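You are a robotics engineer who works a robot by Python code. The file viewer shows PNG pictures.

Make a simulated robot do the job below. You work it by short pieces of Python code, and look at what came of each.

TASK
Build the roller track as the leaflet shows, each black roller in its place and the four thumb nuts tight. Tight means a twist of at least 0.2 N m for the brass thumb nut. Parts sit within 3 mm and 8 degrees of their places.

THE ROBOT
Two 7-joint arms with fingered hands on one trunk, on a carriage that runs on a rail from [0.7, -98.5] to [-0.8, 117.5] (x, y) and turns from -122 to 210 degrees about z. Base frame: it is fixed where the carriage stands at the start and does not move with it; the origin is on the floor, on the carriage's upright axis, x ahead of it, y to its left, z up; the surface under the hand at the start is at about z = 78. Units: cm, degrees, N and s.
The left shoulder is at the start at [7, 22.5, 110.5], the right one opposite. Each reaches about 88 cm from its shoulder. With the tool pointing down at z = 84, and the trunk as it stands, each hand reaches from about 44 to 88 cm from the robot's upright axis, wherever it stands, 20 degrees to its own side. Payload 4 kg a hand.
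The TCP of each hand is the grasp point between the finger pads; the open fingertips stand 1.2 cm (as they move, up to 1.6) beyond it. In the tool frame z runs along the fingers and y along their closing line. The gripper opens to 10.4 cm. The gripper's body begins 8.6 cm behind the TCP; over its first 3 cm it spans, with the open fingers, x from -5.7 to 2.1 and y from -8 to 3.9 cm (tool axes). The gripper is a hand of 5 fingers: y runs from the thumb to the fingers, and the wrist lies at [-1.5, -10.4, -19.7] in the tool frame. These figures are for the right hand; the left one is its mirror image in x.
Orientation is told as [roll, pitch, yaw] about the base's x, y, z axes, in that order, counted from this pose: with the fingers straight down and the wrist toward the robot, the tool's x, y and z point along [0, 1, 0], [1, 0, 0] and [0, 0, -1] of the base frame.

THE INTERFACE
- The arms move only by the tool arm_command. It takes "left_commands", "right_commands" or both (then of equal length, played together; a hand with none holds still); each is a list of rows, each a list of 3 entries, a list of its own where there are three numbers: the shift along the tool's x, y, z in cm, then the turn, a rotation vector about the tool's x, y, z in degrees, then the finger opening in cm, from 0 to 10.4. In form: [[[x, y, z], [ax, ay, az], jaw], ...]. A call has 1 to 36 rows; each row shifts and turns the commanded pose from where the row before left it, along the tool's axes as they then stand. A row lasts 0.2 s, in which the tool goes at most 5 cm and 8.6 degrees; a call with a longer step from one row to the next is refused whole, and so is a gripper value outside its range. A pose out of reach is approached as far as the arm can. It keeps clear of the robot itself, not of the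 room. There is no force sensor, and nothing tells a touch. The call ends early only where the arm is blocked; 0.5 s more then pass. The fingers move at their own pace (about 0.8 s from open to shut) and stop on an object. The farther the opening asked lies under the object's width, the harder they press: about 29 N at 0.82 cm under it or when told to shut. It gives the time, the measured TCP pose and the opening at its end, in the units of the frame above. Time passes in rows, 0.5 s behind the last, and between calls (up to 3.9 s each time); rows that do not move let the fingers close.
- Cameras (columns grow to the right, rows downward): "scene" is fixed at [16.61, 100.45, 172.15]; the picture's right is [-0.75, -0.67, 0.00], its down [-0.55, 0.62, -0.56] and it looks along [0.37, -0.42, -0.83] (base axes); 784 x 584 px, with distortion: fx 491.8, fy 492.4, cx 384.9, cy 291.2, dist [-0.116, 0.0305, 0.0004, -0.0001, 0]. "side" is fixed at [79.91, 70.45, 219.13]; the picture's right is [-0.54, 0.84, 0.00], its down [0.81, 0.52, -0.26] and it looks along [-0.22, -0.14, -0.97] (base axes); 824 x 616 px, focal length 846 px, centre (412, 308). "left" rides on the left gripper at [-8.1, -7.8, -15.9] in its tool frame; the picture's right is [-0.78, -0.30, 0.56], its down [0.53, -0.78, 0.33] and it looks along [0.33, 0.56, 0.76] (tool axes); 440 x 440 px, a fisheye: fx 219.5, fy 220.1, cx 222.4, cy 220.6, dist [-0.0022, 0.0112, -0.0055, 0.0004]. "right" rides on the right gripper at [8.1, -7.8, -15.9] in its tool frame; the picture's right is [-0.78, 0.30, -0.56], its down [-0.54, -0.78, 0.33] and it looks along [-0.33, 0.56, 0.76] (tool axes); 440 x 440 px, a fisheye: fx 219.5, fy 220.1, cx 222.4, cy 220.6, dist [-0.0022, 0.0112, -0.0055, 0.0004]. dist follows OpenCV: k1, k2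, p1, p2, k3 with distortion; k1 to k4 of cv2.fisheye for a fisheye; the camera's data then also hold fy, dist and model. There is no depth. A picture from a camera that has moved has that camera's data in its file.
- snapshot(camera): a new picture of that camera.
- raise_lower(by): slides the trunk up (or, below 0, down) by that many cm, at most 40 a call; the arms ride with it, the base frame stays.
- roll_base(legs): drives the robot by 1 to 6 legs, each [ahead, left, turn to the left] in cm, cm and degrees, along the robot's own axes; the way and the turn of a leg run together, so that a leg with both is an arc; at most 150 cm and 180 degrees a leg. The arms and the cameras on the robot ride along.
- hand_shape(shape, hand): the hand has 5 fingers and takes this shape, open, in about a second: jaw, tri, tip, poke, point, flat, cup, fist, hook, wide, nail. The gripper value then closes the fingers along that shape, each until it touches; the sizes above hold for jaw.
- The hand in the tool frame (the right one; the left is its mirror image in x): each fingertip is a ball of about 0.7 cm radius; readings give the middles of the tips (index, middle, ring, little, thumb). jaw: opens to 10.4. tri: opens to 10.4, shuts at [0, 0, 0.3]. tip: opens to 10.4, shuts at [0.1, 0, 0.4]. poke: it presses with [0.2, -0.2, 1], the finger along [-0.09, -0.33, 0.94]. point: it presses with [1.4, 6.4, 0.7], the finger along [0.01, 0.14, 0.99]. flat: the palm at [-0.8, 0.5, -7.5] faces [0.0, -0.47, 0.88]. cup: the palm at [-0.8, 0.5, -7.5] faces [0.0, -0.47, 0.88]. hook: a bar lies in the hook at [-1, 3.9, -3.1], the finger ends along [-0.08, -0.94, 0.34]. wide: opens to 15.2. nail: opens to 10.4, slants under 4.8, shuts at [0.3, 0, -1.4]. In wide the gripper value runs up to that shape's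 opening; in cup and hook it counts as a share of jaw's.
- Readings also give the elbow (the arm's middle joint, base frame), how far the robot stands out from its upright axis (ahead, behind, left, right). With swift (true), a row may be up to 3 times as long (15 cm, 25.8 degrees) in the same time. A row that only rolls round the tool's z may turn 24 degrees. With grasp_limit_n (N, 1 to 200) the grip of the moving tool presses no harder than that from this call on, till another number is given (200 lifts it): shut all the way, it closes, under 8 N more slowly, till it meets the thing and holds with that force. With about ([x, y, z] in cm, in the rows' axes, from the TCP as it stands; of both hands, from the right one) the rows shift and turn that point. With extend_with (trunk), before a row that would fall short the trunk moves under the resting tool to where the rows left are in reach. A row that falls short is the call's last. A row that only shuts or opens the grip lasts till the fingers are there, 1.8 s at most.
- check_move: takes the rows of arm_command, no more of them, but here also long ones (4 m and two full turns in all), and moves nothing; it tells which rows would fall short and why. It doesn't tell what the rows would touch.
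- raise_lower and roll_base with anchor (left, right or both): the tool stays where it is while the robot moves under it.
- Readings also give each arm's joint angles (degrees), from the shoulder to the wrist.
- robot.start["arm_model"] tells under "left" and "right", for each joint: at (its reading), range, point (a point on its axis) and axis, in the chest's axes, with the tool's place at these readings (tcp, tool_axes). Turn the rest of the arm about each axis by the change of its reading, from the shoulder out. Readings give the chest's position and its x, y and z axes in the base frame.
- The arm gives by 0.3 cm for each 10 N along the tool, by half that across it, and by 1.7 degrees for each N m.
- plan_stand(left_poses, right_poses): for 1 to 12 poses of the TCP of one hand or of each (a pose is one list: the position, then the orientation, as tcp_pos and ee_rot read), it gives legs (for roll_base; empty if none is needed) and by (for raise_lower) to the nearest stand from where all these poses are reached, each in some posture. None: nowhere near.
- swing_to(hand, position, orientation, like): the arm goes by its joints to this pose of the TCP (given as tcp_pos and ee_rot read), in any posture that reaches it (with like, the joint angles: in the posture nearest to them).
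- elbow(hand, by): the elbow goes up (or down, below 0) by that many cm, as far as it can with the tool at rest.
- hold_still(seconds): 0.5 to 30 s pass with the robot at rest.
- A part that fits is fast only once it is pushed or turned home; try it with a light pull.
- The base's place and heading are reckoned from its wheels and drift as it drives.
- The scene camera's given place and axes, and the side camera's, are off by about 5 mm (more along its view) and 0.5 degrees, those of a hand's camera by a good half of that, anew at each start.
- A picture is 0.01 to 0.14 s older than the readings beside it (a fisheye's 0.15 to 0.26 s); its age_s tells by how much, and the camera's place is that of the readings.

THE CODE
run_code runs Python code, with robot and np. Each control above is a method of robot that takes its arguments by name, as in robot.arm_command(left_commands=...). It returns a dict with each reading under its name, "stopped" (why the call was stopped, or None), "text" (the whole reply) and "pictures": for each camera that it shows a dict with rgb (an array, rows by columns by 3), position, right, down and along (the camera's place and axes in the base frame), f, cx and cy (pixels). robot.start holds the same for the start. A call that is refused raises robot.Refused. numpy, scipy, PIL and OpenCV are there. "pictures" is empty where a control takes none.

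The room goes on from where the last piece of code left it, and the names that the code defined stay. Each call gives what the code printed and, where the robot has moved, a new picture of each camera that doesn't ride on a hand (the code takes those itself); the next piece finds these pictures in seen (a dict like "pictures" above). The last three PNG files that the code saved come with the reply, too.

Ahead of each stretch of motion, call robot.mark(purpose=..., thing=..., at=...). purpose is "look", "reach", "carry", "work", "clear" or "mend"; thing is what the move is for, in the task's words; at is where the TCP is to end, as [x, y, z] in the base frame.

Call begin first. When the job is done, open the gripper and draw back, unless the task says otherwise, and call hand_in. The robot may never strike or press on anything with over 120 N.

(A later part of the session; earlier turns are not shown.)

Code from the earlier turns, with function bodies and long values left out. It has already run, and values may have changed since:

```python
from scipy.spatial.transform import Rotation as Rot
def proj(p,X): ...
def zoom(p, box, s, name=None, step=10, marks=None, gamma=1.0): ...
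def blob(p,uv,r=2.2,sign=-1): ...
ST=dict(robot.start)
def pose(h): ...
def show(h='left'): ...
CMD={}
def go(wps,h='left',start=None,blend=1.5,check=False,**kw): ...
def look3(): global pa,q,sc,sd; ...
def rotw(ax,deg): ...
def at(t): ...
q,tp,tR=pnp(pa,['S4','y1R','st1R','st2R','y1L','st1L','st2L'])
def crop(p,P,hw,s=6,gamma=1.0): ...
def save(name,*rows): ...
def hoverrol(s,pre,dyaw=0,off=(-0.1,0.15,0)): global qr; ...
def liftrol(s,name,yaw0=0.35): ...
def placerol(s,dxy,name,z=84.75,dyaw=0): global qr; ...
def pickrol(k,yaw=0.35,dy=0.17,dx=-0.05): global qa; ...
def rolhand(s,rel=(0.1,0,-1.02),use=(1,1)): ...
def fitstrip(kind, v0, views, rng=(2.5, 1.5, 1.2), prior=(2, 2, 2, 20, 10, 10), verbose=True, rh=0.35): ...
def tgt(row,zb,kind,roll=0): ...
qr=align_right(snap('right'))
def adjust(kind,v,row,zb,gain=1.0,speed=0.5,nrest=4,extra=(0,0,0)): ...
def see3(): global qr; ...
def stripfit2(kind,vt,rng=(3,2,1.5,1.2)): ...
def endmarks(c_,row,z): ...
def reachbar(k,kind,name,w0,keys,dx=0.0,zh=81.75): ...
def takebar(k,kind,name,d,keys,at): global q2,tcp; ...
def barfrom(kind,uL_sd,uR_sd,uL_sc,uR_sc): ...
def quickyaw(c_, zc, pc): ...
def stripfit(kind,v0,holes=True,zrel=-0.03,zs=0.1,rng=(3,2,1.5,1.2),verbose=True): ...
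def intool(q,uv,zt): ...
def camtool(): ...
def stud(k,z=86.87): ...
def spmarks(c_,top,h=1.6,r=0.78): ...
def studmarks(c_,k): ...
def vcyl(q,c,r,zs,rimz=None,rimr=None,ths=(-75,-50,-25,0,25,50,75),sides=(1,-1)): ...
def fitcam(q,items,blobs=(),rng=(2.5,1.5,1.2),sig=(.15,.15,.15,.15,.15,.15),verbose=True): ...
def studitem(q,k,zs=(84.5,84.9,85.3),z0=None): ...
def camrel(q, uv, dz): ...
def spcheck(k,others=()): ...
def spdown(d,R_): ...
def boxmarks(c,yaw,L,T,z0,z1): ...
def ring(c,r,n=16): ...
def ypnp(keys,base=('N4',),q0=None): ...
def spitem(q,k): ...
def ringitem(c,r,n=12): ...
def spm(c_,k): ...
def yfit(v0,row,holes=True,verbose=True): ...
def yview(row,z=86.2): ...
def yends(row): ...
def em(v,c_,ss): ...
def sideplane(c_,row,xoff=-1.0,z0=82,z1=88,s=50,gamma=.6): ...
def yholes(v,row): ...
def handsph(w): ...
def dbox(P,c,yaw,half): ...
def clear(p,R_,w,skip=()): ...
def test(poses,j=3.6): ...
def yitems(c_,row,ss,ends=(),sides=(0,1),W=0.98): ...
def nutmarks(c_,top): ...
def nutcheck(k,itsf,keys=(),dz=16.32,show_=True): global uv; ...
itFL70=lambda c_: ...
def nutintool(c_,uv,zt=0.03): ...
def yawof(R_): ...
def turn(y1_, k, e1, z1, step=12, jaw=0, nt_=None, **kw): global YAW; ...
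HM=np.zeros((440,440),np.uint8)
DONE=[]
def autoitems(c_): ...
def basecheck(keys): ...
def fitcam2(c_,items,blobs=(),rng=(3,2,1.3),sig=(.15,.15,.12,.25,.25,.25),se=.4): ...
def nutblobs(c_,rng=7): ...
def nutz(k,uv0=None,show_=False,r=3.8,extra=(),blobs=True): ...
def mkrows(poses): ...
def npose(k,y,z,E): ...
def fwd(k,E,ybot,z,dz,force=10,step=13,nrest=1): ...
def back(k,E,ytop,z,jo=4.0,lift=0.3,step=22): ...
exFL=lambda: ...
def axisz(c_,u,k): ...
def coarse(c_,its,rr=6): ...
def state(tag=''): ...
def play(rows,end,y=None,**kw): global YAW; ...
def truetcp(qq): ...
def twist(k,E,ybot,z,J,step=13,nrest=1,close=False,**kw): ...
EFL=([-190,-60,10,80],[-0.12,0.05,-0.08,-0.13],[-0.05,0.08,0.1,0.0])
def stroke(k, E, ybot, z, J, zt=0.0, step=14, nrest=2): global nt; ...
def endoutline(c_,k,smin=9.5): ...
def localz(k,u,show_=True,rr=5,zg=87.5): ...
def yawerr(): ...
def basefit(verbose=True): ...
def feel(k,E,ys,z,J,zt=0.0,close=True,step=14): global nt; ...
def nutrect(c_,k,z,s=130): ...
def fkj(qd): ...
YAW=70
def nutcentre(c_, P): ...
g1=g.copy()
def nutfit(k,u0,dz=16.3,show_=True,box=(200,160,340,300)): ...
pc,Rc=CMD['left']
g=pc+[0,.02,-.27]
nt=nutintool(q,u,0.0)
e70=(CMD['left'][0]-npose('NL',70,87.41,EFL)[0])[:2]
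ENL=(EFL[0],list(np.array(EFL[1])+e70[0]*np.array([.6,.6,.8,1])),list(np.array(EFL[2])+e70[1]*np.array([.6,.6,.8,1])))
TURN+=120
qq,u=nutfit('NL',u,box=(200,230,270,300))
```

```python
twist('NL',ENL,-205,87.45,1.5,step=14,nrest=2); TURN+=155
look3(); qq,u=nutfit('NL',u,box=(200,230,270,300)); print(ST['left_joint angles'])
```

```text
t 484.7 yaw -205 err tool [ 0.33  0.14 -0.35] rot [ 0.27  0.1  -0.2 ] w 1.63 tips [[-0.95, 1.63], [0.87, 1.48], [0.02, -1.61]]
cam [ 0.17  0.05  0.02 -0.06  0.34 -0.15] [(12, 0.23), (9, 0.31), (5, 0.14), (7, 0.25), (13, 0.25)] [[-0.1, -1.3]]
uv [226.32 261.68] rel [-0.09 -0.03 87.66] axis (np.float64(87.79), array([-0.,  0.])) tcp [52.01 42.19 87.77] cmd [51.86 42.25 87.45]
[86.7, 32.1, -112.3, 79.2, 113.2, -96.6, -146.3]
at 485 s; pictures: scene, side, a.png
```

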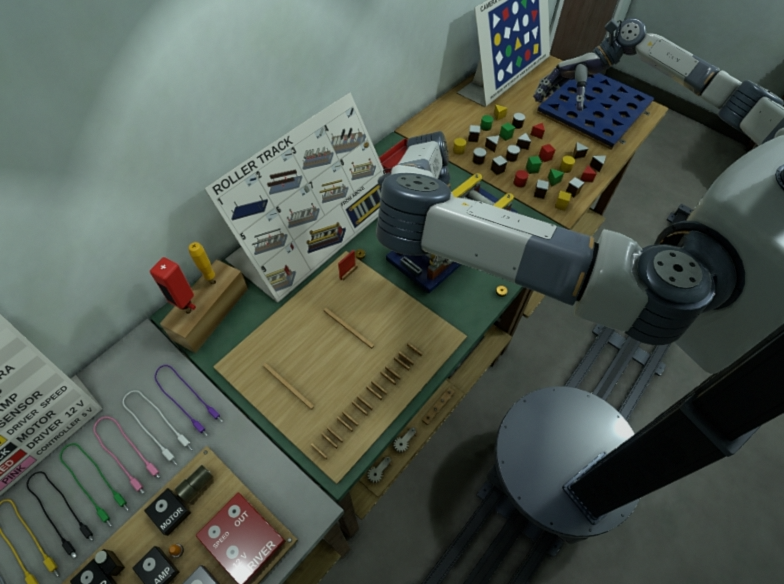

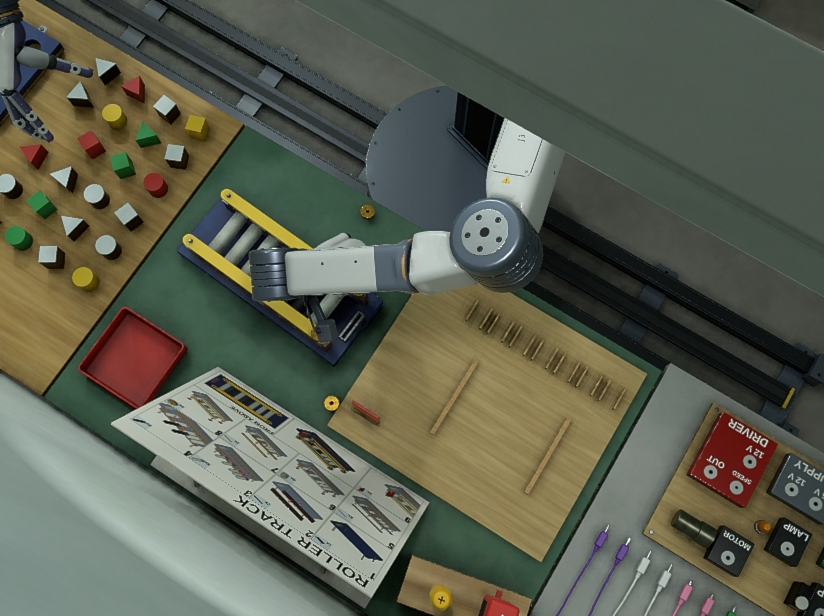

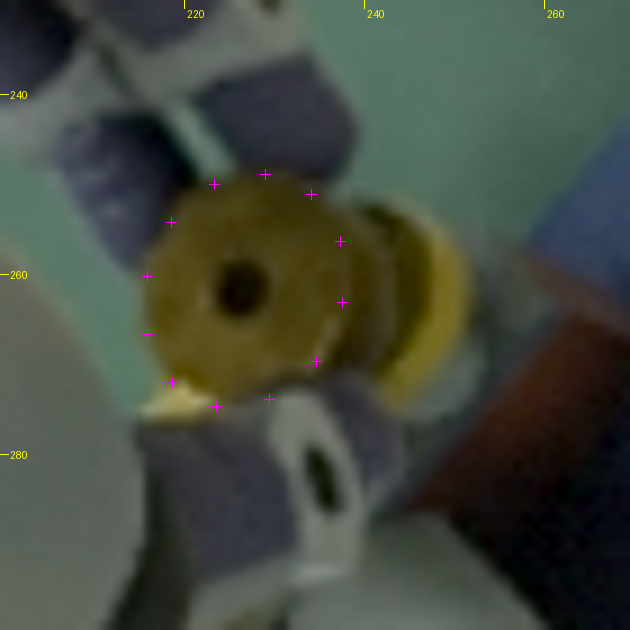

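```python
nt=np.array([.02,.06,0])
back('NL',ENL,70,87.45,jo=3.8,lift=.1)
look3(); qq,u=nutfit('NL',(227,262),box=(200,230,270,300)); print(nutintool(q,u,0.0))
```

```text
t 489.5 yaw 70 err tool [ 0.08  0.03 -0.33] rot [-0.03 -0.09 -0.1 ] w 3.65 tips [[-0.86, 2.64], [0.78, 2.6], [0.03, -2.7]]
cam [ 0.17 -0.22  0.12  0.03  0.03  0.08] [(10, 0.48), (8, 0.16), (9, 0.18), (10, 0.4), (13, 0.19)] [[-0.7, -0.6], [-1.7, -0.4]]
uv [227.39 262.92] rel [-0.1   0.   87.63] axis (np.float64(87.7), array([-0.08, -0.04])) tcp [51.83 42.03 87.68] cmd [51.64 42.23 87.45]
[0.12 0.03 0.  ]
at 490 s; pictures: scene, side, a.png
```

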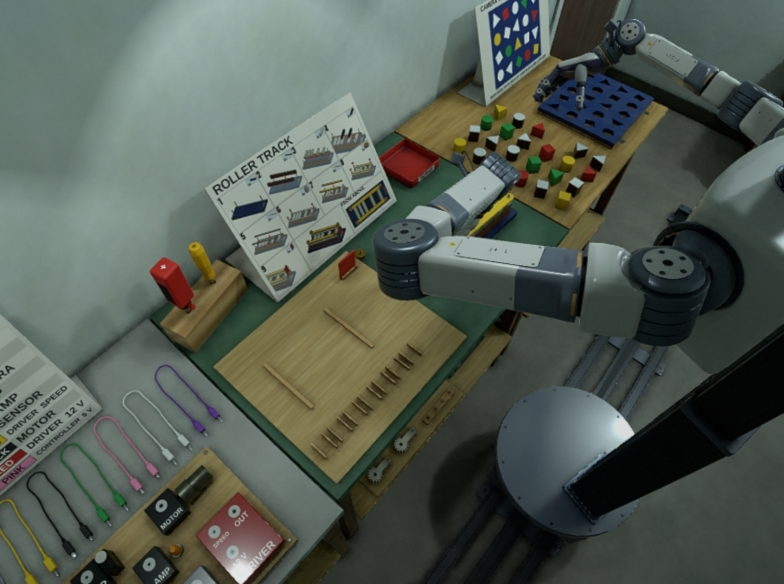

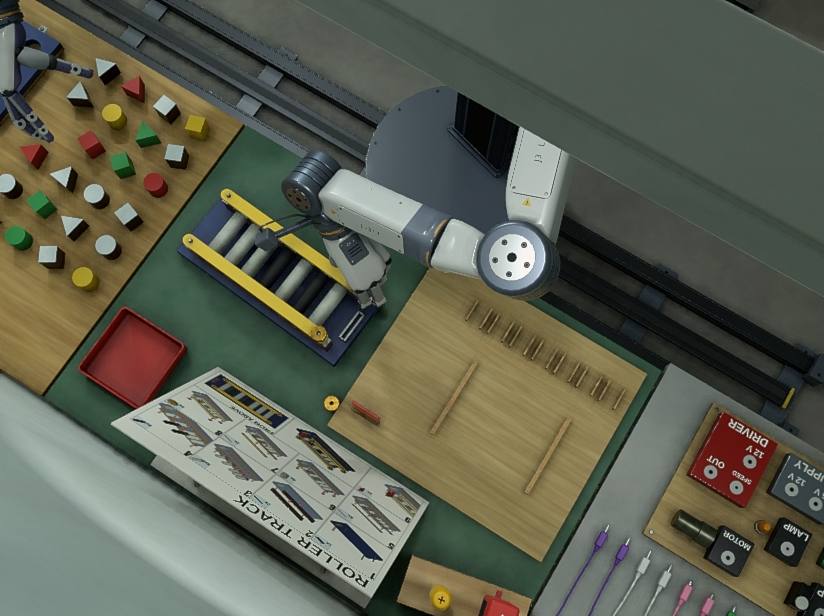

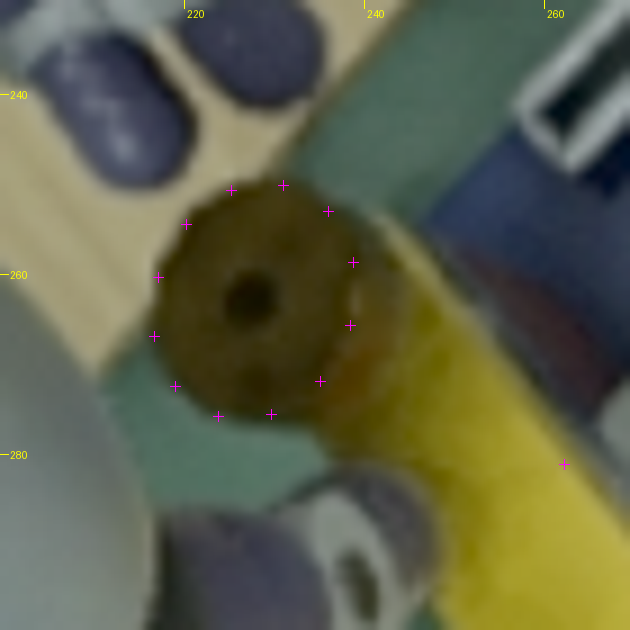

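```python
nt=np.array([.05,.04,0])
def run(k,E,ybot,z,J=1.5,step=16):
    global TURN,qq,u
    d=YAW-ybot; twist(k,E,ybot,z,J,step=step,nrest=1,close=True); TURN+=d
    look3(); qq,u=nutfit(k,(227,262),box=(200,230,270,300)); print('TURN',TURN)
    return abs(yawerr())<0.55 and np.hypot(*(u-[227,262.2]))<2.5
def rew(k,E,ytop,z,jo=3.8,lift=.1):
    global qq,u
    back(k,E,ytop,z,jo=jo,lift=lift); look3(); qq,u=nutfit(k,(227.5,262.5),box=(200,230,270,300)); print('  in tool',nutintool(q,u,0.0).round(2))
    return np.hypot(*(u-[227.5,262.5]))<2.5
ok=run('NL',ENL,-205,87.43); a1=crop(q,pose('left')[0],30,8,.6)
if ok: ok=rew('NL',ENL,70,87.4)
if ok: ok=run('NL',ENL,-205,87.38)
print(ok); save('a.png',[a1,crop(q,pose('left')[0],30,8,.6)])
```

```text
t 494.7 yaw -205 err tool [ 0.2   0.06 -0.12] rot [ 0.12  0.5  -0.2 ] w 1.82 tips [[-0.9, 1.6], [0.99, 1.36], [0.02, -1.7]]
cam [ 0.15 -0.04  0.14  0.07 -0.05  0.89] [(1, 0.21), (3, 0.8), (6, 0.18)] [[6.9, -0.1]]
uv [227.3  262.12] rel [-0.1  -0.17 87.71] axis (np.float64(87.92), array([ 0.04, -0.11])) tcp [51.76 42.   87.74] cmd [51.72 42.2  87.43]
TURN 550
t 499.3 yaw 70 err tool [ 0.11 -0.04 -0.23] rot [ 0.32 -0.01  0.2 ] w 3.93 tips [[-0.82, 2.53], [0.89, 2.65], [-0.03, -2.77]]
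cam [ 0.13 -0.25 -0.    0.02  0.07 -0.45] [(10, 0.4), (8, 0.12), (9, 0.22), (10, 0.4), (12, 0.15)] [[-0.3, -0.8], [-1.3, -0.3]]
uv [227.72 261.59] rel [-0.05 -0.02 87.64] axis (np.float64(87.64), array([-0.05, -0.02])) tcp [51.79 41.95 87.69] cmd [51.68 42.24 87.4 ]
  in tool [0.05 0.11 0.  ]
t 504.8 yaw -205 err tool [ 0.18 -0.06 -0.33] rot [-0.23  0.44 -0.2 ] w 1.91 tips [[-0.8, 1.68], [0.95, 1.39], [-0.07, -1.57]]
cam [ 0.18  0.05 -0.13  0.04  0.35  0.03] [(12, 0.22), (9, 0.33), (5, 0.16), (7, 0.24), (13, 0.21)] [[-0.1, -1.3]]
uv [228.34 260.91] rel [-0.05 -0.01 87.54] axis (np.float64(87.61), array([-0.  ,  0.01])) tcp [51.93 42.02 87.64] cmd [51.72 42.2  87.38]
TURN 825
True
at 505 s; pictures: scene, side, a.png
```

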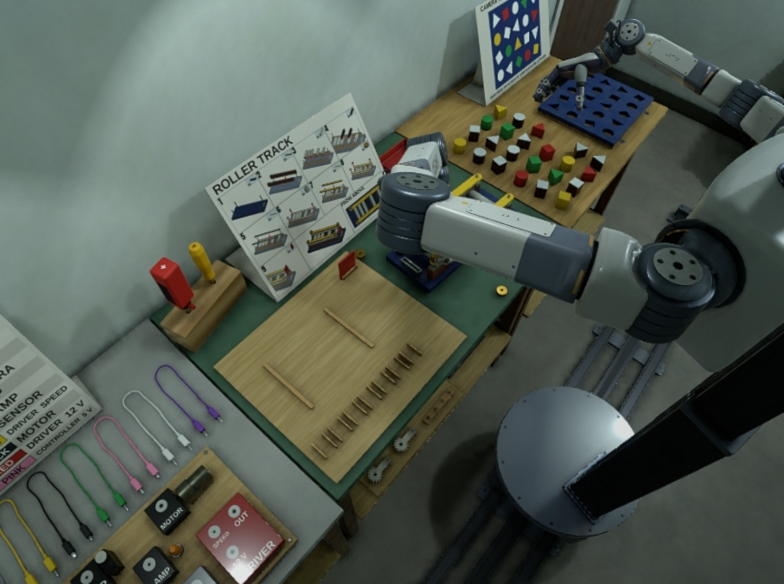

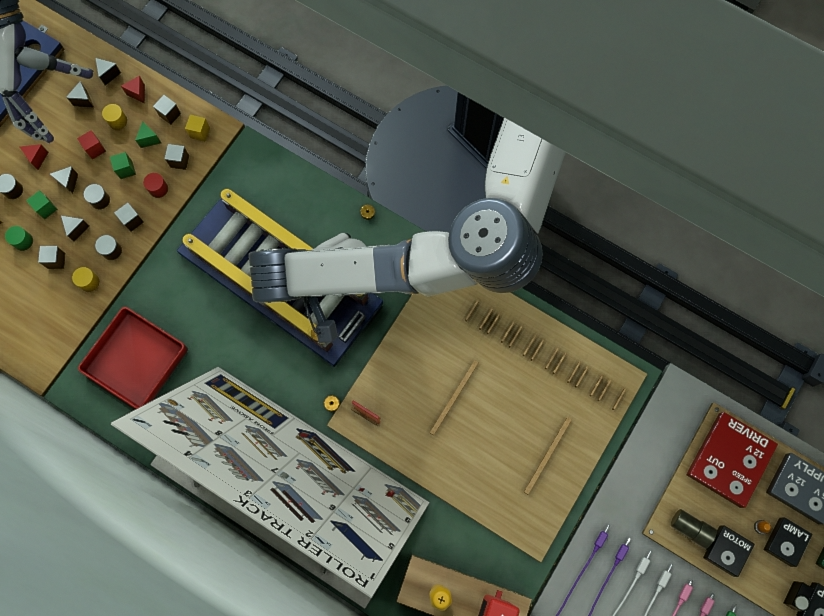

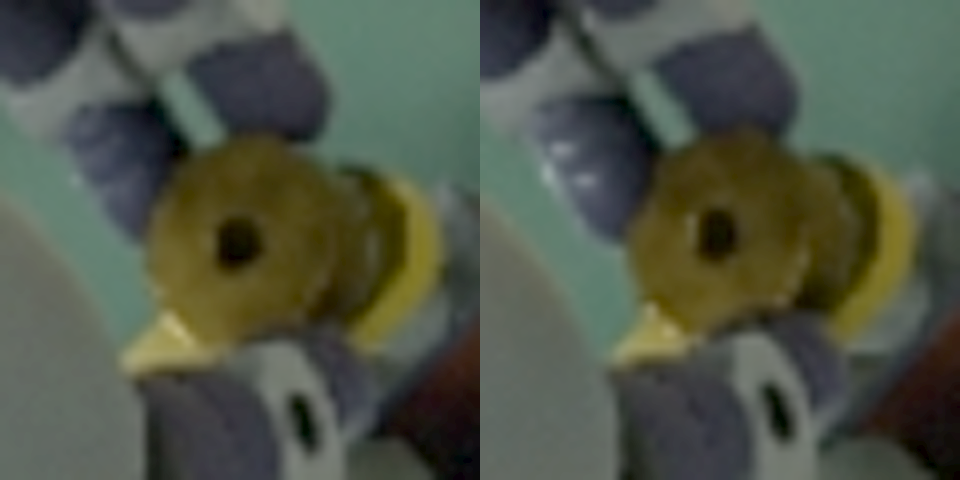

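```python
ok=rew('NL',ENL,70,87.34)
if ok: ok=run('NL',ENL,-205,87.33); a1=crop(q,pose('left')[0],30,8,.6)
if ok: ok=rew('NL',ENL,70,87.3)
if ok: ok=run('NL',ENL,-205,87.3,step=14)
print(ok); save('a.png',[a1,crop(q,pose('left')[0],30,8,.6)])
```

```text
t 509.6 yaw 70 err tool [ 0.07 -0.1  -0.35] rot [ 0.34 -0.23 -0.2 ] w 3.89 tips [[-0.84, 2.58], [0.9, 2.55], [0.04, -2.72]]
cam [ 0.13 -0.16 -0.02  0.08  0.1  -0.04] [(10, 0.48), (8, 0.15), (9, 0.17), (10, 0.42), (13, 0.18)] [[-0.4, -0.4], [-1.7, -0.3]]
uv [227.79 263.12] rel [-0.04 -0.03 87.56] axis (np.float64(87.54), array([-0.05, -0.02])) tcp [51.95 42.11 87.62] cmd [51.68 42.24 87.34]
  in tool [ 0.13 -0.11  0.  ]
t 514.9 yaw -205 err tool [ 0.12 -0.02 -0.32] rot [ 0.13  0.27 -0.  ] w 1.74 tips [[-0.9, 1.48], [0.86, 1.37], [0.0, -1.79]]
cam [ 0.14  0.   -0.09  0.02  0.35 -0.18] [(12, 0.21), (9, 0.3), (5, 0.13), (7, 0.21), (13, 0.07)] [[-0.1, -1.1]]
uv [227.47 261.95] rel [-0.07 -0.01 87.47] axis (np.float64(87.56), array([-0.  ,  0.01])) tcp [51.87 42.1  87.57] cmd [51.72 42.2  87.33]
TURN 1100
t 520.0 yaw 70 err tool [-0.1   0.14 -0.12] rot [ 0.28 -0.1  -0.2 ] w 3.87 tips [[-0.86, 2.64], [0.96, 2.65], [0.01, -2.64]]
cam [ 0.07 -0.09 -0.14  0.13  0.06 -0.15] [(10, 0.45), (8, 0.24), (9, 0.17), (10, 0.33), (12, 0.17)] [[-1.3, -0.5], [-1.7, -0.2]]
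uv [228.42 263.77] rel [-0.06 -0.08 87.45] axis (np.float64(87.39), array([-0.08, -0.04])) tcp [51.84 42.16 87.52] cmd [51.68 42.24 87.3 ]
  in tool [ 0.01 -0.18  0.  ]
t 525.5 yaw -205 err tool [ 0.04  0.08 -0.3 ] rot [ 0.22  0.23 -0.4 ] w 1.93 tips [[-0.85, 1.47], [0.92, 1.36], [0.14, -1.61]]
cam [ 0.03  0.15 -0.02 -0.06  0.34 -0.08] [(12, 0.23), (9, 0.3), (4, 0.15), (8, 0.22), (14, 0.2)] [[-0.0, -1.4]]
uv [227.41 261.95] rel [-0.07 -0.02 87.42] axis (np.float64(87.53), array([-0.  ,  0.01])) tcp [51.9  42.16 87.53] cmd [51.72 42.2  87.3 ]
TURN 1375
True
at 526 s; pictures: scene, side, a.png
```

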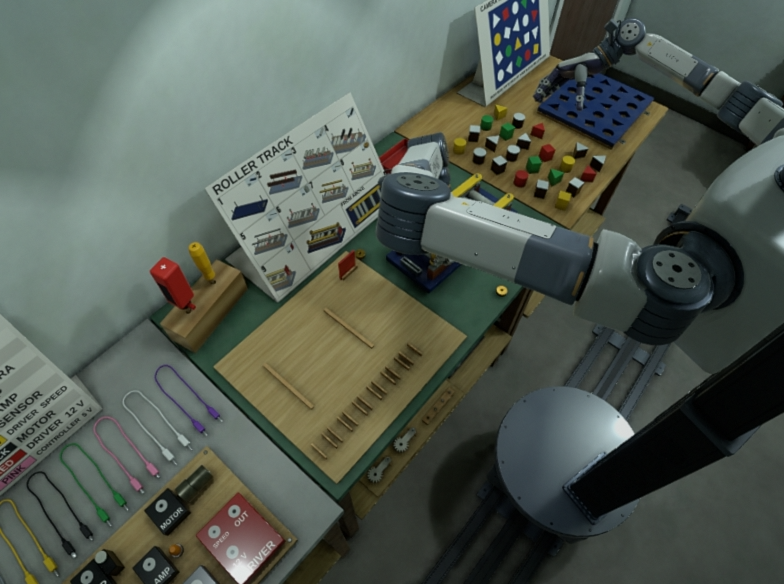

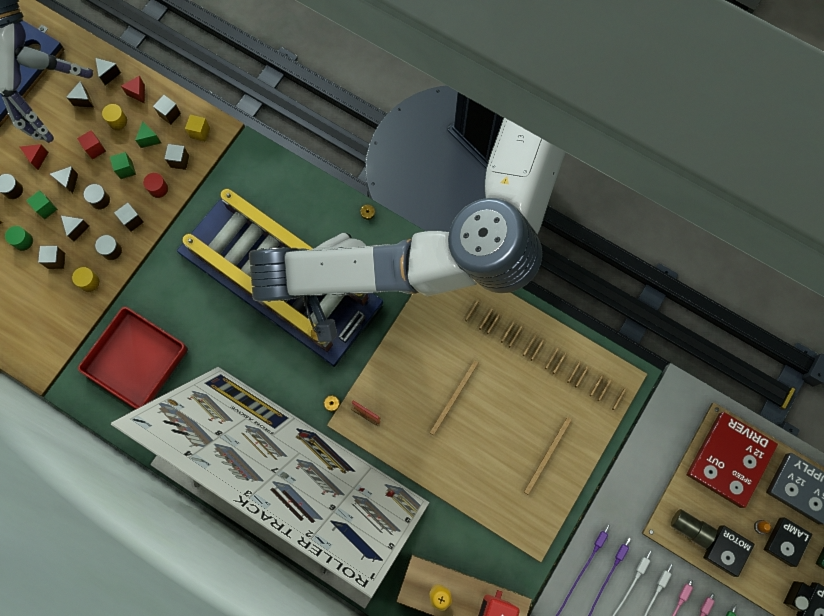

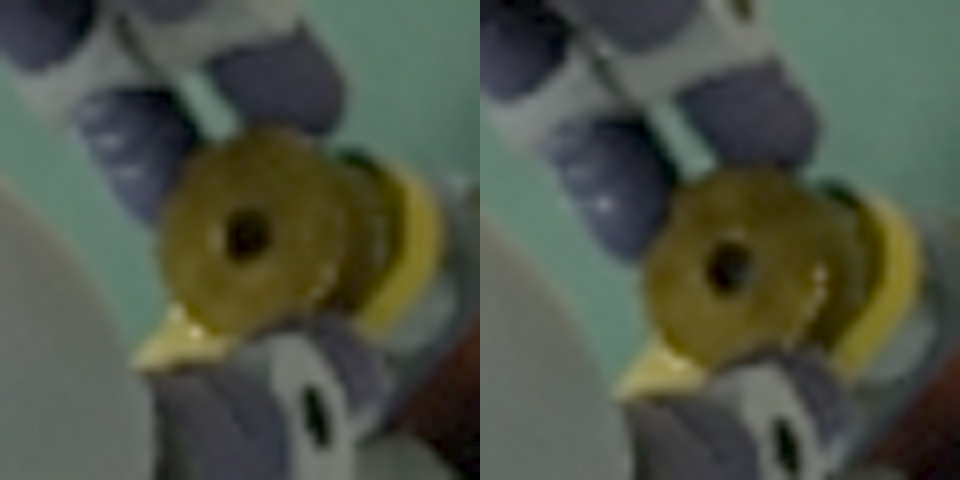

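```python
localz('NL',u,show_=False)
nt=np.array([.05,.04,0]); ok=rew('NL',ENL,70,87.25)
def thumbx(): return ST['left_fingertips'][4][0]
def tighten(k,E,ys,z,J,close=True,step=12):
    global TURN,qq,u
    ims=[]
    for y in ys:
        d=YAW-y; twist(k,E,y,z,J,step=step,nrest=1,close=close); close=False; TURN+=d
        look3(); u=blob(q,(227.5,262.5),3.8); print('    TURN',TURN,'uv',u.round(1)); ims.append(crop(q,pose('left')[0],22,8,.6))
        if yawerr()>0.45 or thumbx()<-.25 or np.hypot(*(u-[227.5,262.5]))>2.5: print('resists'); break
    save('a.png',ims)
if ok: tighten('NL',ENL,[15,-25],87.25,1.25)
```

```text
local shift -1.25 2.75 19 nut z 87.62 cross [-0.05  0.14]
t 530.1 yaw 70 err tool [ 0.04  0.1  -0.33] rot [ 0.21 -0.29 -0.1 ] w 3.88 tips [[-0.88, 2.52], [0.91, 2.6], [0.01, -2.71]]
cam [ 0.13 -0.15 -0.07  0.1   0.09 -0.98] [(10, 0.37), (8, 0.17), (9, 0.23), (10, 0.38), (12, 0.1)] [[-0.6, -1.1], [-1.6, -0.3]]
uv [227.82 263.58] rel [-0.05 -0.14 87.52] axis (np.float64(87.36), array([-0.1 , -0.05])) tcp [51.9  42.03 87.59] cmd [51.68 42.24 87.25]
  in tool [ 0.08 -0.13  0.  ]
t 532.6 yaw 15 err tool [-0.09 -0.06 -0.27] rot [ 0.08 -0.29 -0.  ] w 1.7 tips [[-0.76, 1.55], [0.88, 1.29], [0.03, -1.74]]
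    TURN 1430 uv [228.5 262.1]
t 534.1 yaw -25 err tool [ 0.25 -0.08 -0.29] rot [ 0.18 -0.08  0.1 ] w 1.49 tips [[-0.8, 1.33], [0.86, 0.91], [0.17, -1.17]]
    TURN 1470 uv [230.3 260. ]
resists
at 534 s; pictures: scene, side, a.png
```

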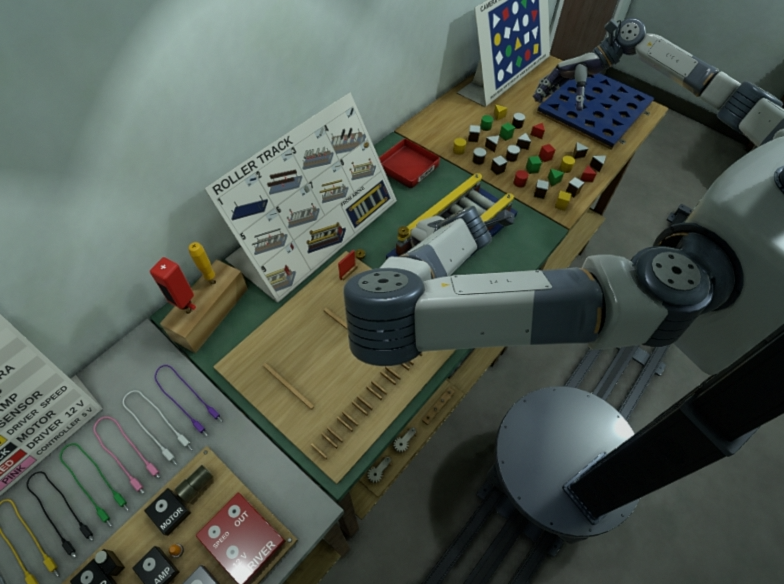

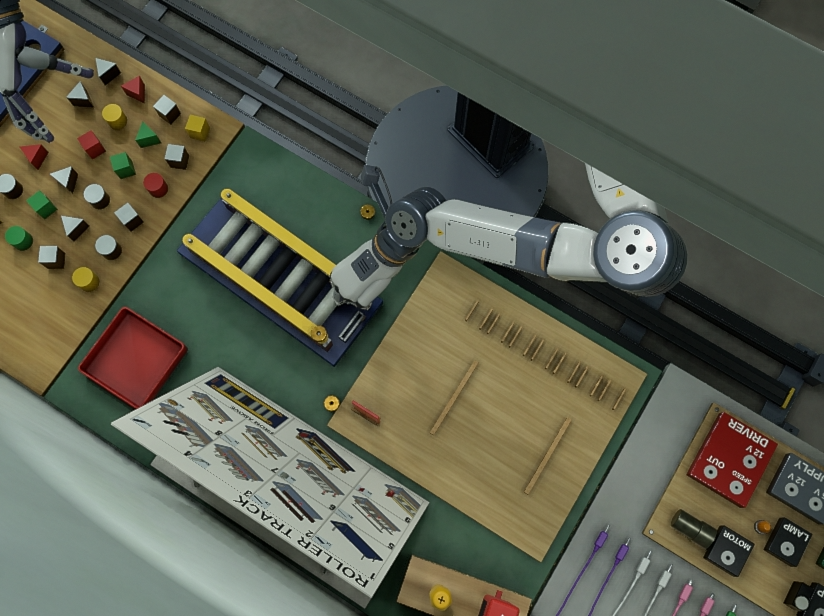

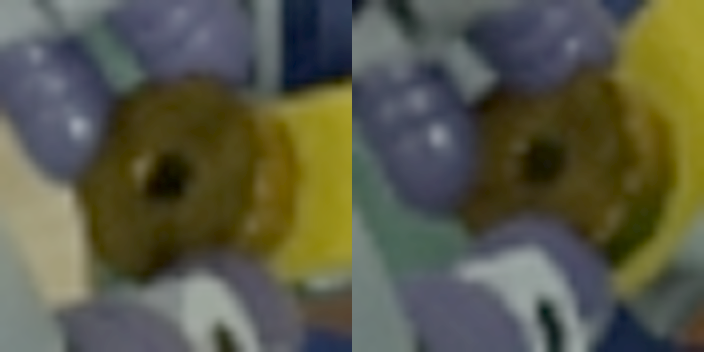

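```python
ok=rew('NL',ENL,42,87.0,lift=.15)
if ok: tighten('NL',ENL,[8,-25],87.0,1.25,step=11)
```

```text
t 537.6 yaw 42 err tool [ 0.06 -0.02 -0.29] rot [ 0.   0.  -0.2] w 3.79 tips [[-0.87, 2.61], [0.9, 2.61], [0.0, -2.65]]
cam [ 0.26 -0.16  0.07  0.22  0.27 -0.43] [(10, 0.33), (10, 0.1), (10, 0.31), (11, 0.4), (5, 0.21)] [[-0.2, 0.1], [-0.2, 0.3]]
uv [227.05 262.79] rel [-0.05  0.21 87.3 ] axis (np.float64(87.61), array([-0.06,  0.  ])) tcp [51.85 42.22 87.38] cmd [51.67 42.26 87.  ]
  in tool [ 0.1  -0.03  0.  ]
t 539.7 yaw 8 err tool [ 0.05 -0.14 -0.36] rot [ 0.07  0.21 -0.2 ] w 1.54 tips [[-0.91, 1.41], [0.88, 1.14], [-0.21, -1.34]]
    TURN 1504 uv [227.4 260.4]
t 541.0 yaw -25 err tool [ 0.03 -0.08 -0.55] rot [ 0.22  0.01 -0.3 ] w 1.35 tips [[-0.85, 1.25], [0.88, 1.14], [-0.1, -1.27]]
    TURN 1537 uv [227.4 260.6]
at 541 s; pictures: scene, side, a.png
```

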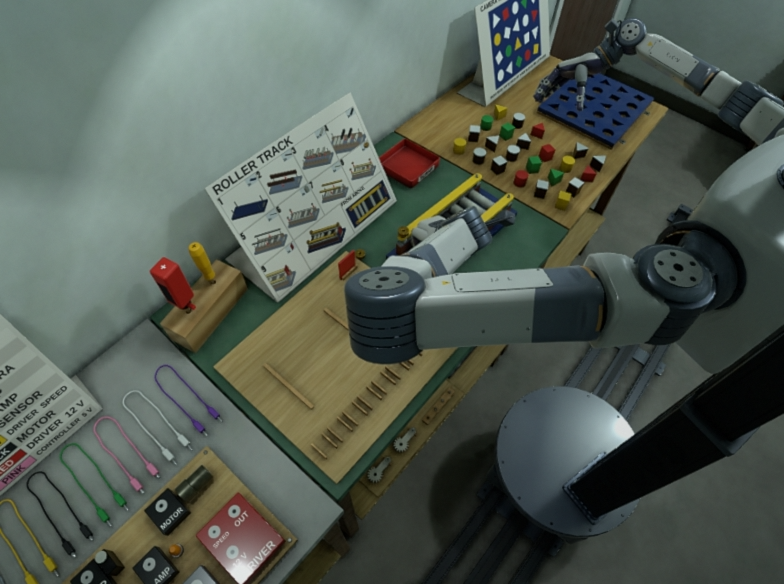

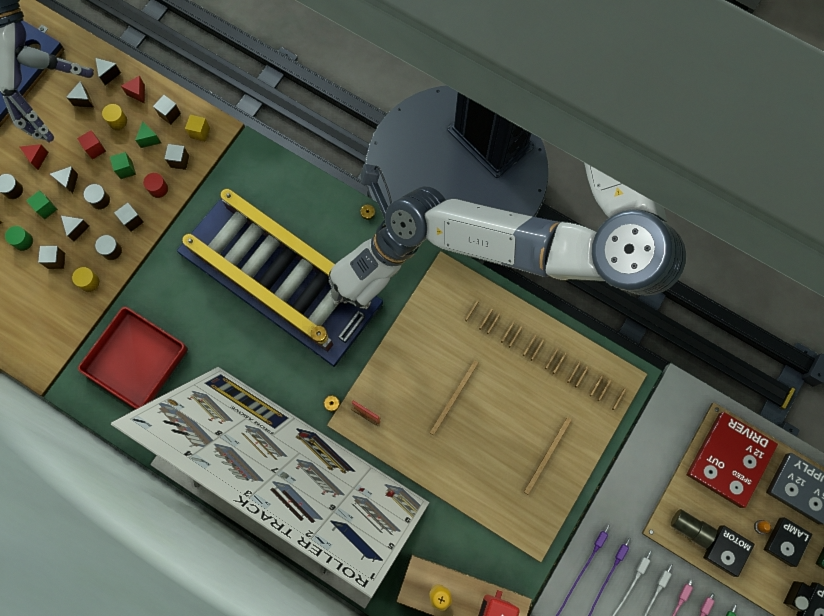

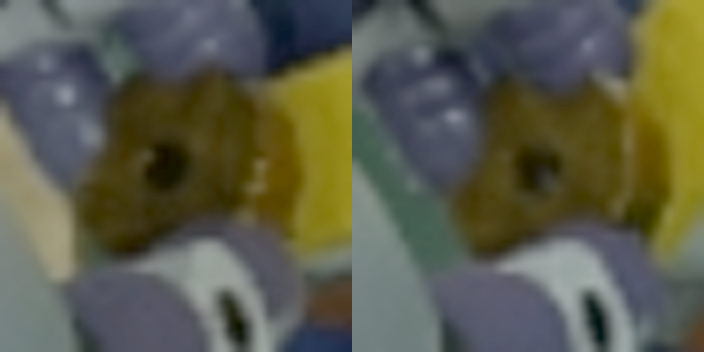

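```python
show(); see3(); qq,u=nutfit('NL',u,show_=False)
tw=truetcp(qq)+np.array(ST['left_fingertips'])[[0,1,4]]@CMD['left'][1].T; print('tips rel stud',(tw-stud('NL',0)).round(2))
a=np.array(zoom(q,(200,232,264,296),14,gamma=.6,marks=np.vstack([proj(qq,tw),proj(qq,ring(stud('NL',87.37),1.2,12))])))
u0=proj(qr,stud('NL',87)); x0=int(u0[0])-16; y0=int(u0[1])-16
b=np.array(zoom(qr,(x0,y0,x0+32,y0+32),28,gamma=.6,marks=np.vstack([proj(qr,tw),proj(qr,ring(stud('NL',87.37),1.2,12))])))
save('a.png',[a,b])
```

```text
t 541.0 stopped None pos [51.65, 42.36, 87.55] rot [0.2, 0.1, -25.3] w 1.35 q [86.0, 61.4, -117.7, 123.5, 29.3, -51.1, 78.7] elbow [36.97, 76.47, 120.91] chest [-0.34, 33.1, 123.18]
  tips [[-0.85, 1.25, 0.33], [0.88, 1.14, 0.28], [2.66, -0.39, -6.53], [3.69, -0.57, -7.09], [-0.1, -1.27, 0.26]]
right shift [[-0.03999999910593033, -0.1899999976158142], [-0.27000001072883606, -0.5], [-0.3499999940395355, -0.3400000035762787]]
cam [-0.06 -0.08 -0.05  0.1   0.07  0.03] [(10, 0.25), (8, 0.17), (16, 0.17), (16, 0.32)] [[0.1, 0.0]]
uv [228.11 260.61] rel [-0.03  0.01 87.45] axis (np.float64(87.41), array([-0.01,  0.02])) tcp [51.58 42.25 87.48] cmd [51.71 42.3  87.  ]
tips rel stud [[ 0.54 -1.16 87.15]
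 [ 1.18  0.45 87.2 ]
 [-1.42  0.58 87.22]]
at 543 s; pictures: a.png
```

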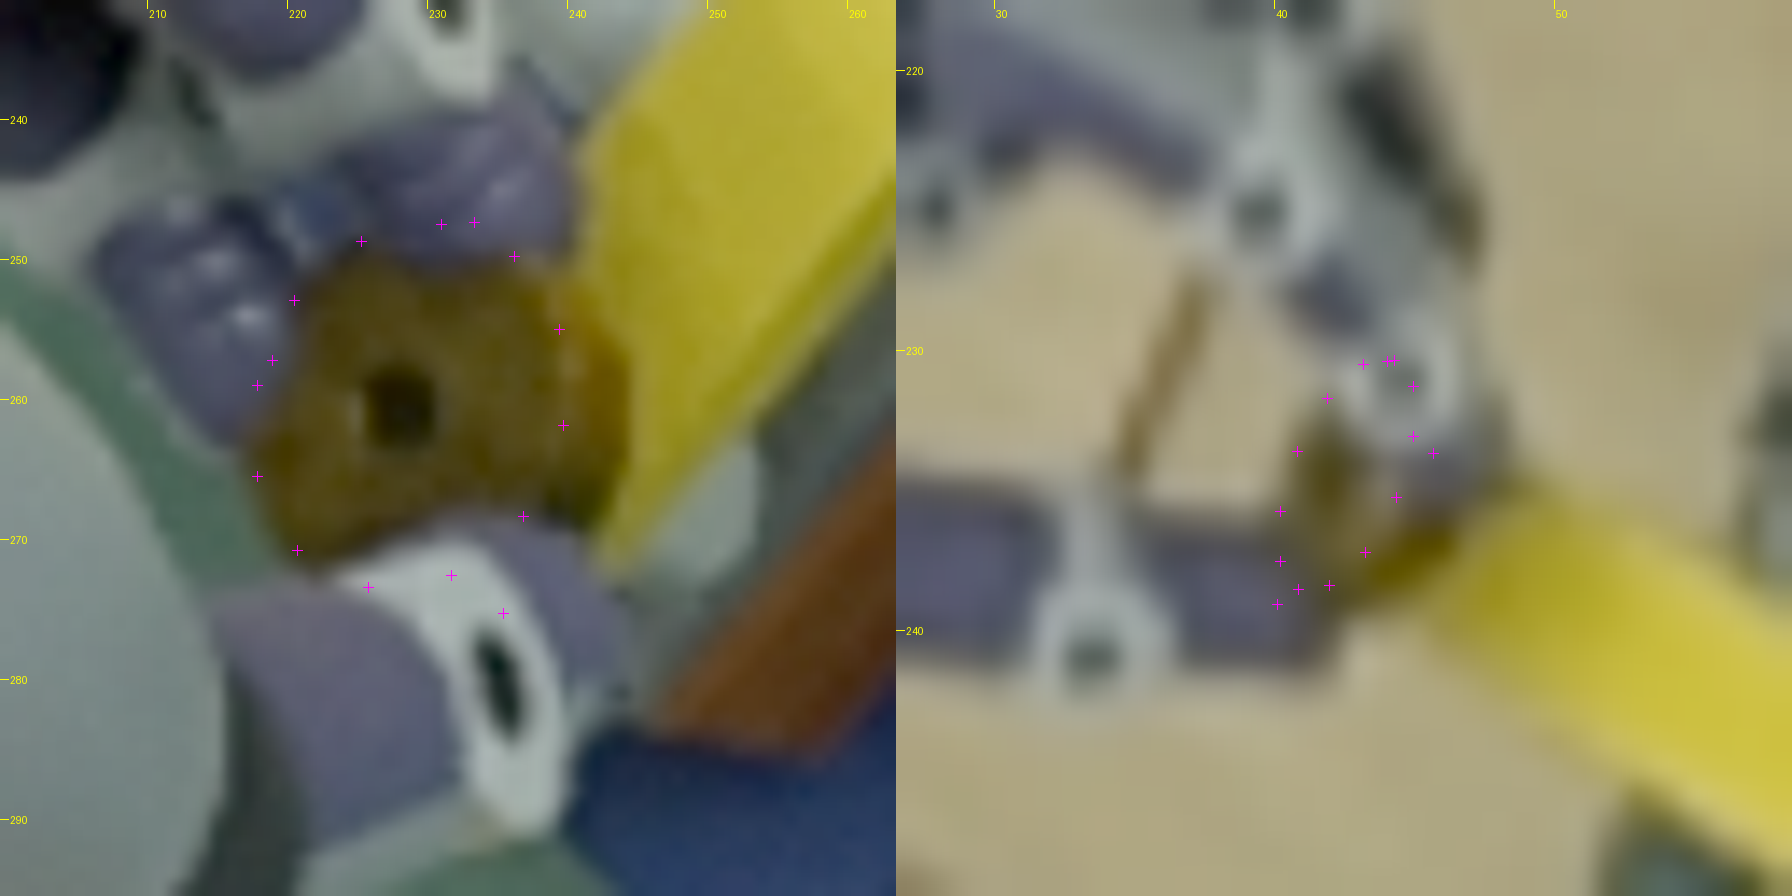

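```python
def tighten(k,E,ys,z,J,close=True,step=12,u0=(227.8,261.3)):
    global TURN,qq,u
    ims=[]; res=False
    for y in ys:
        d=YAW-y; twist(k,E,y,z,J,step=step,nrest=1,close=close); close=False; TURN+=d
        look3(); u=blob(q,u0,3.8); print('    TURN',TURN,'uv',u.round(1),'tipz',np.array(ST['left_fingertips'])[[0,1,4],2]); ims.append(crop(q,pose('left')[0],22,8,.6))
        if yawerr()>0.35 or thumbx()<-.3 or np.hypot(*(u-u0))>3: print('resists?'); res=True; break
    save('a.png',ims); return res
tighten('NL',ENL,[-65,-110,-160,-205],87.0,1.25,close=False)
```

```text
t 544.2 yaw -65 err tool [-0.03 -0.02 -0.5 ] rot [-0.05 -0.13  0.1 ] w 1.29 tips [[-0.93, 1.41], [0.93, 1.2], [0.06, -1.52]]
    TURN 1577 uv [227.9 260.9] tipz [0.39 0.42 0.29]
t 546.1 yaw -110 err tool [-0.3   0.07 -0.4 ] rot [-0.19  0.07 -0.  ] w 1.22 tips [[-0.93, 1.41], [0.96, 1.47], [-0.29, -1.52]]
    TURN 1622 uv [224.8 262.4] tipz [0.39 0.47 0.28]
resists?
at 546 s; pictures: scene, side, a.png
```

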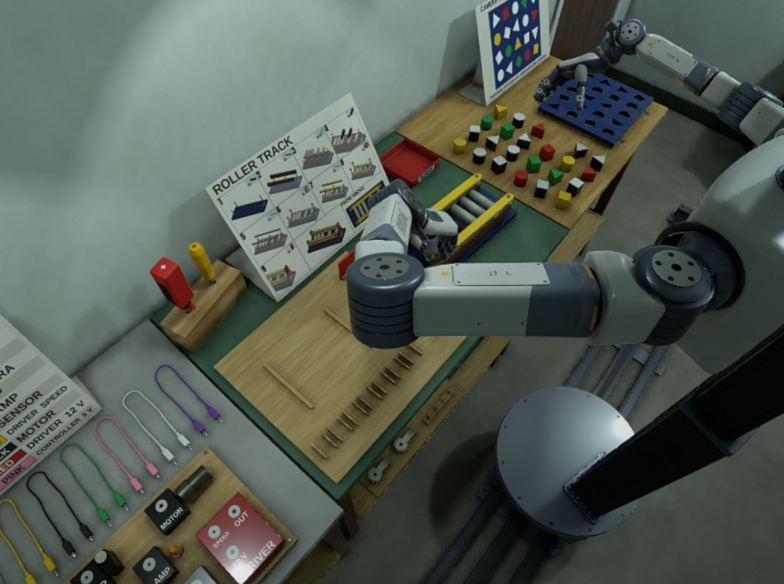

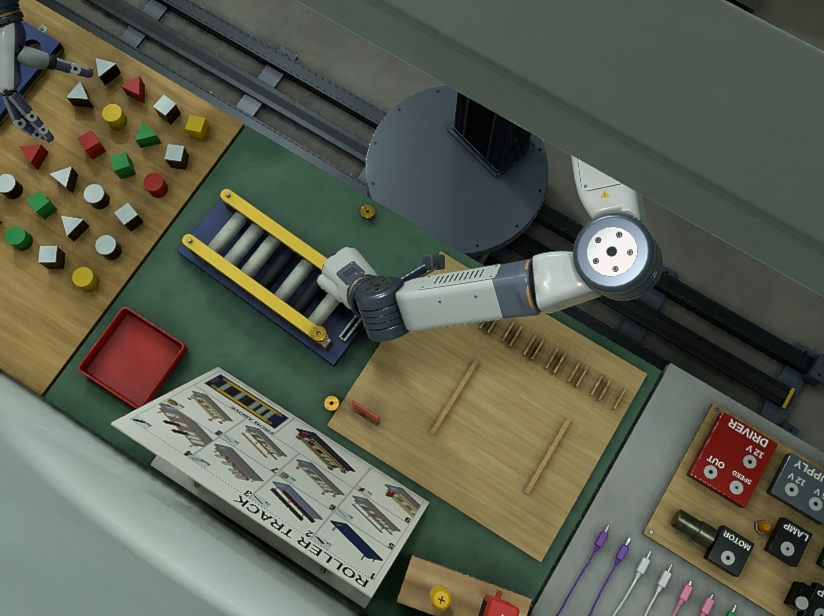

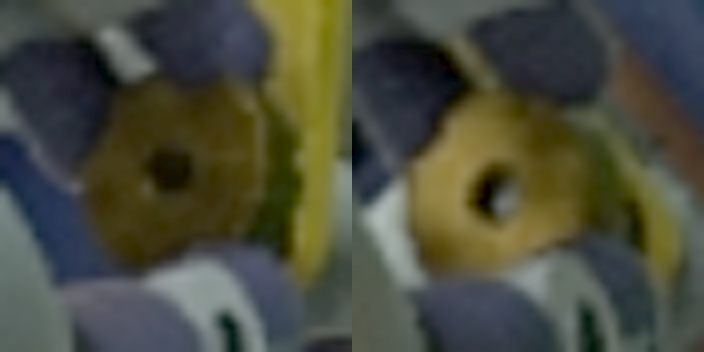

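```python
nt=np.array([.03,.04,0])
test([npose('NL',y,86.95,ENL) for y in (-160,-190,-210,-220,-228)],j=1.25)
```

```text
every row is in reach
at 547 s; pictures: scene, side
```

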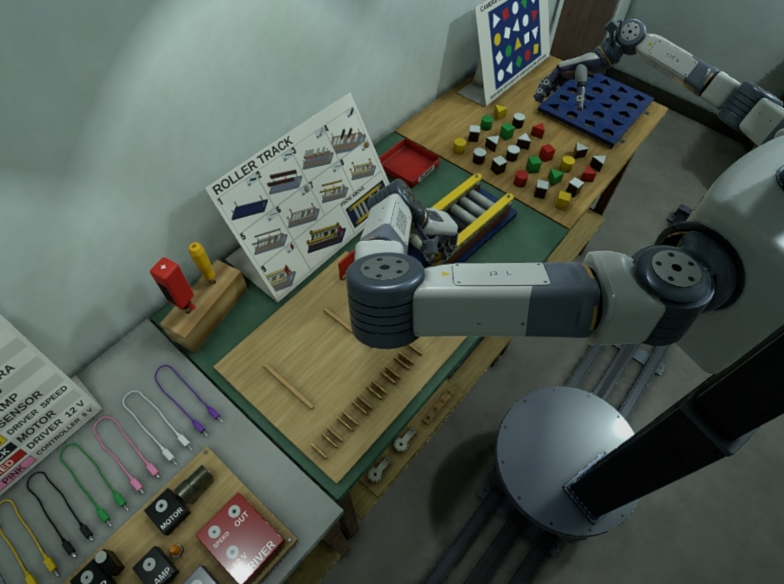

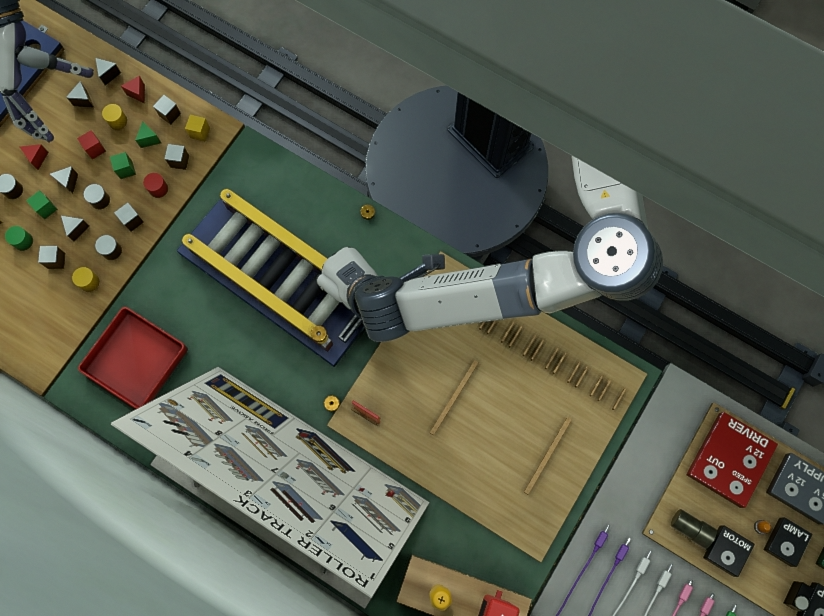

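```python
def yawfk():
    p,R_=fkj(ST['left_joint angles']); R_=rotw([0,0,1],-14.8)@R_
    return round(float(np.degrees(Rot.from_matrix(R_@CMD['left'][1].T).as_rotvec())[2]),2)
def regrip(k,E,y1,z,jo=3.8,lift=.3,step=20):
    p0,R0_=CMD['left']; sg=np.sign(y1-YAW); ya=YAW+8*sg; yb=y1-8*sg; zt=max(p0[2],z)+lift; n=max(1,int(np.ceil(abs(yb-ya)/step)))
    P=[(p0,R0_,jo),npose(k,ya,zt,E)+(jo,)]+[npose(k,ya+(yb-ya)*i/n,zt,E)+(jo,) for i in range(1,n+1)]+[npose(k,y1,z,E)+(jo,)]*2
    rows,end=mkrows(P); play(rows,end,y1)
print(yawfk())
regrip('NL',ENL,-162,86.95); print('fk',yawfk()); look3(); qq,u=nutfit('NL',(226,262),show_=False); print(nutintool(q,u,-.1))
ims=[crop(q,pose('left')[0],22,8,.6)]
for i,y in enumerate((-182,-202)):
    twist('NL',ENL,y,86.95,1.15,step=7,nrest=1,close=(i==0)); look3(); print('   fk',yawfk(),'uv',blob(q,u,3.8)); ims.append(crop(q,pose('left')[0],22,8,.6))
    if yawerr()>1.0: break
save('a.png',ims)
```

```text
0.1
t 549.0 yaw -162 err tool [-0.11  0.16 -0.31] rot [ 0.13  0.25 -0.4 ] w 3.67 tips [[-0.91, 2.65], [0.85, 2.59], [-0.02, -2.72]]
fk -0.14
cam [ 0.18 -0.09 -0.16 -0.05  0.05  1.13] [(6, 0.17), (7, 0.03), (13, 0.19)] [[-0.0, -0.0]]
uv [224.67 262.76] rel [-0.06 -0.23 87.01] axis (np.float64(87.33), array([ 0.04, -0.02])) tcp [51.77 42.34 87.06] cmd [51.73 42.24 86.95]
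[ 0.34  0.09 -0.1 ]
t 550.9 yaw -182 err tool [ 0.16 -0.02 -0.42] rot [ 0.01  0.2  -0.1 ] w 1.61 tips [[-0.93, 1.47], [0.92, 1.23], [-0.17, -1.25]]
   fk 0.04 uv [227.35 261.62]
t 552.1 yaw -202 err tool [ 0.23 -0.1  -0.41] rot [ 0.09 -0.04  0.4 ] w 1.54 tips [[-0.84, 1.51], [1.06, 1.21], [-0.3, -1.29]]
   fk 0.62 uv [228.4  260.42]
at 552 s; pictures: scene, side, a.png
```

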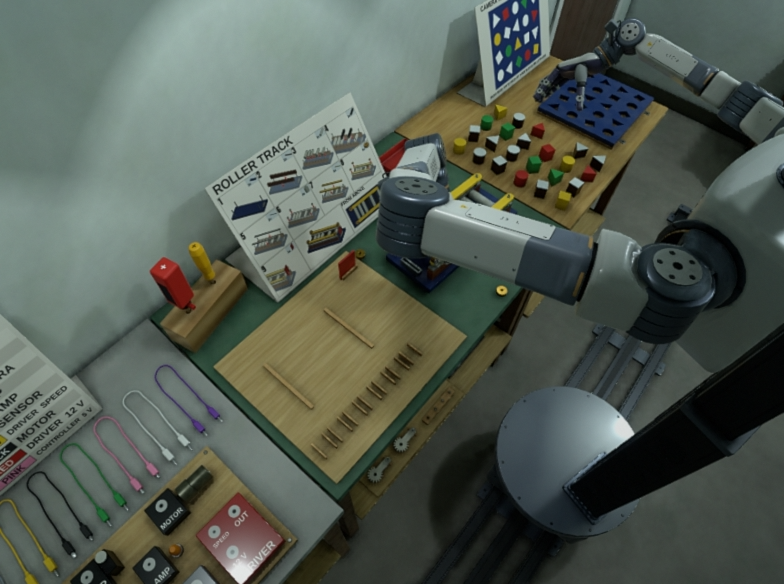

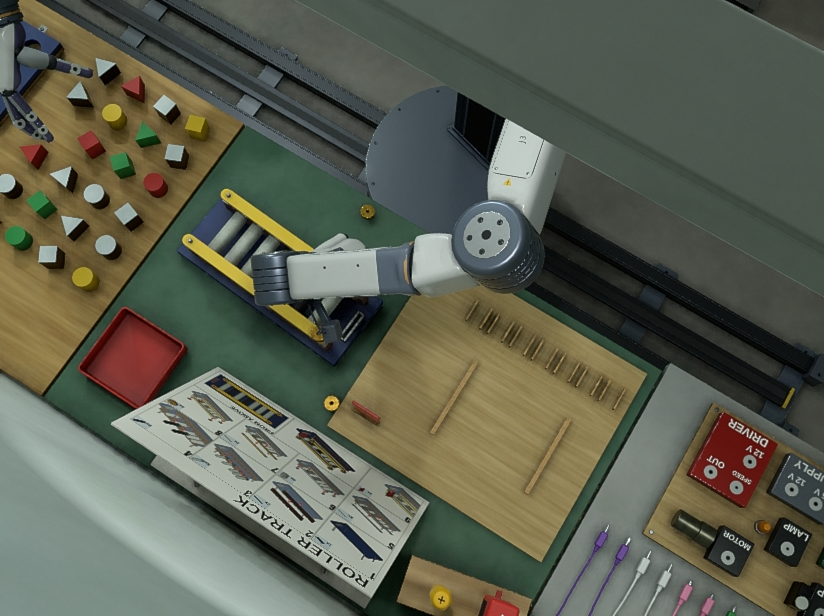

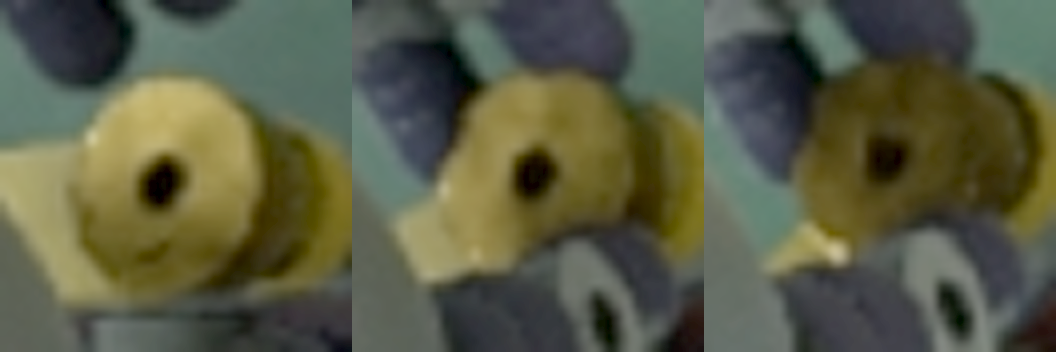

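```python
twist('NL',ENL,-214,86.95,1.15,step=6,nrest=1); look3(); print('   fk',yawfk(),'uv',blob(q,u,3.8)); ims=[crop(q,pose('left')[0],22,8,.6)]
if yawerr()>0.2 or yawfk()>0.4:
    robot.mark(purpose='clear',thing='brass thumb nut',at=list(stud('NL',89.5)))
    rows,end=mkrows([CMD['left']+(3.7,)]); play(rows,end); print('   fk',yawfk()); see3(); qq,u=nutfit('NL',(226.5,262),show_=False); ims.append(crop(q,pose('left')[0],22,8,.6))
save('a.png',ims)
```

```text
t 553.2 yaw -214 err tool [ 0.54  0.06 -0.37] rot [-0.11  0.2  -0.3 ] w 1.03 tips [[-0.91, 1.3], [0.93, 0.84], [0.75, -0.71]]
   fk -0.2 uv [227.63 267.28]
at 553 s; pictures: scene, side, a.png
```

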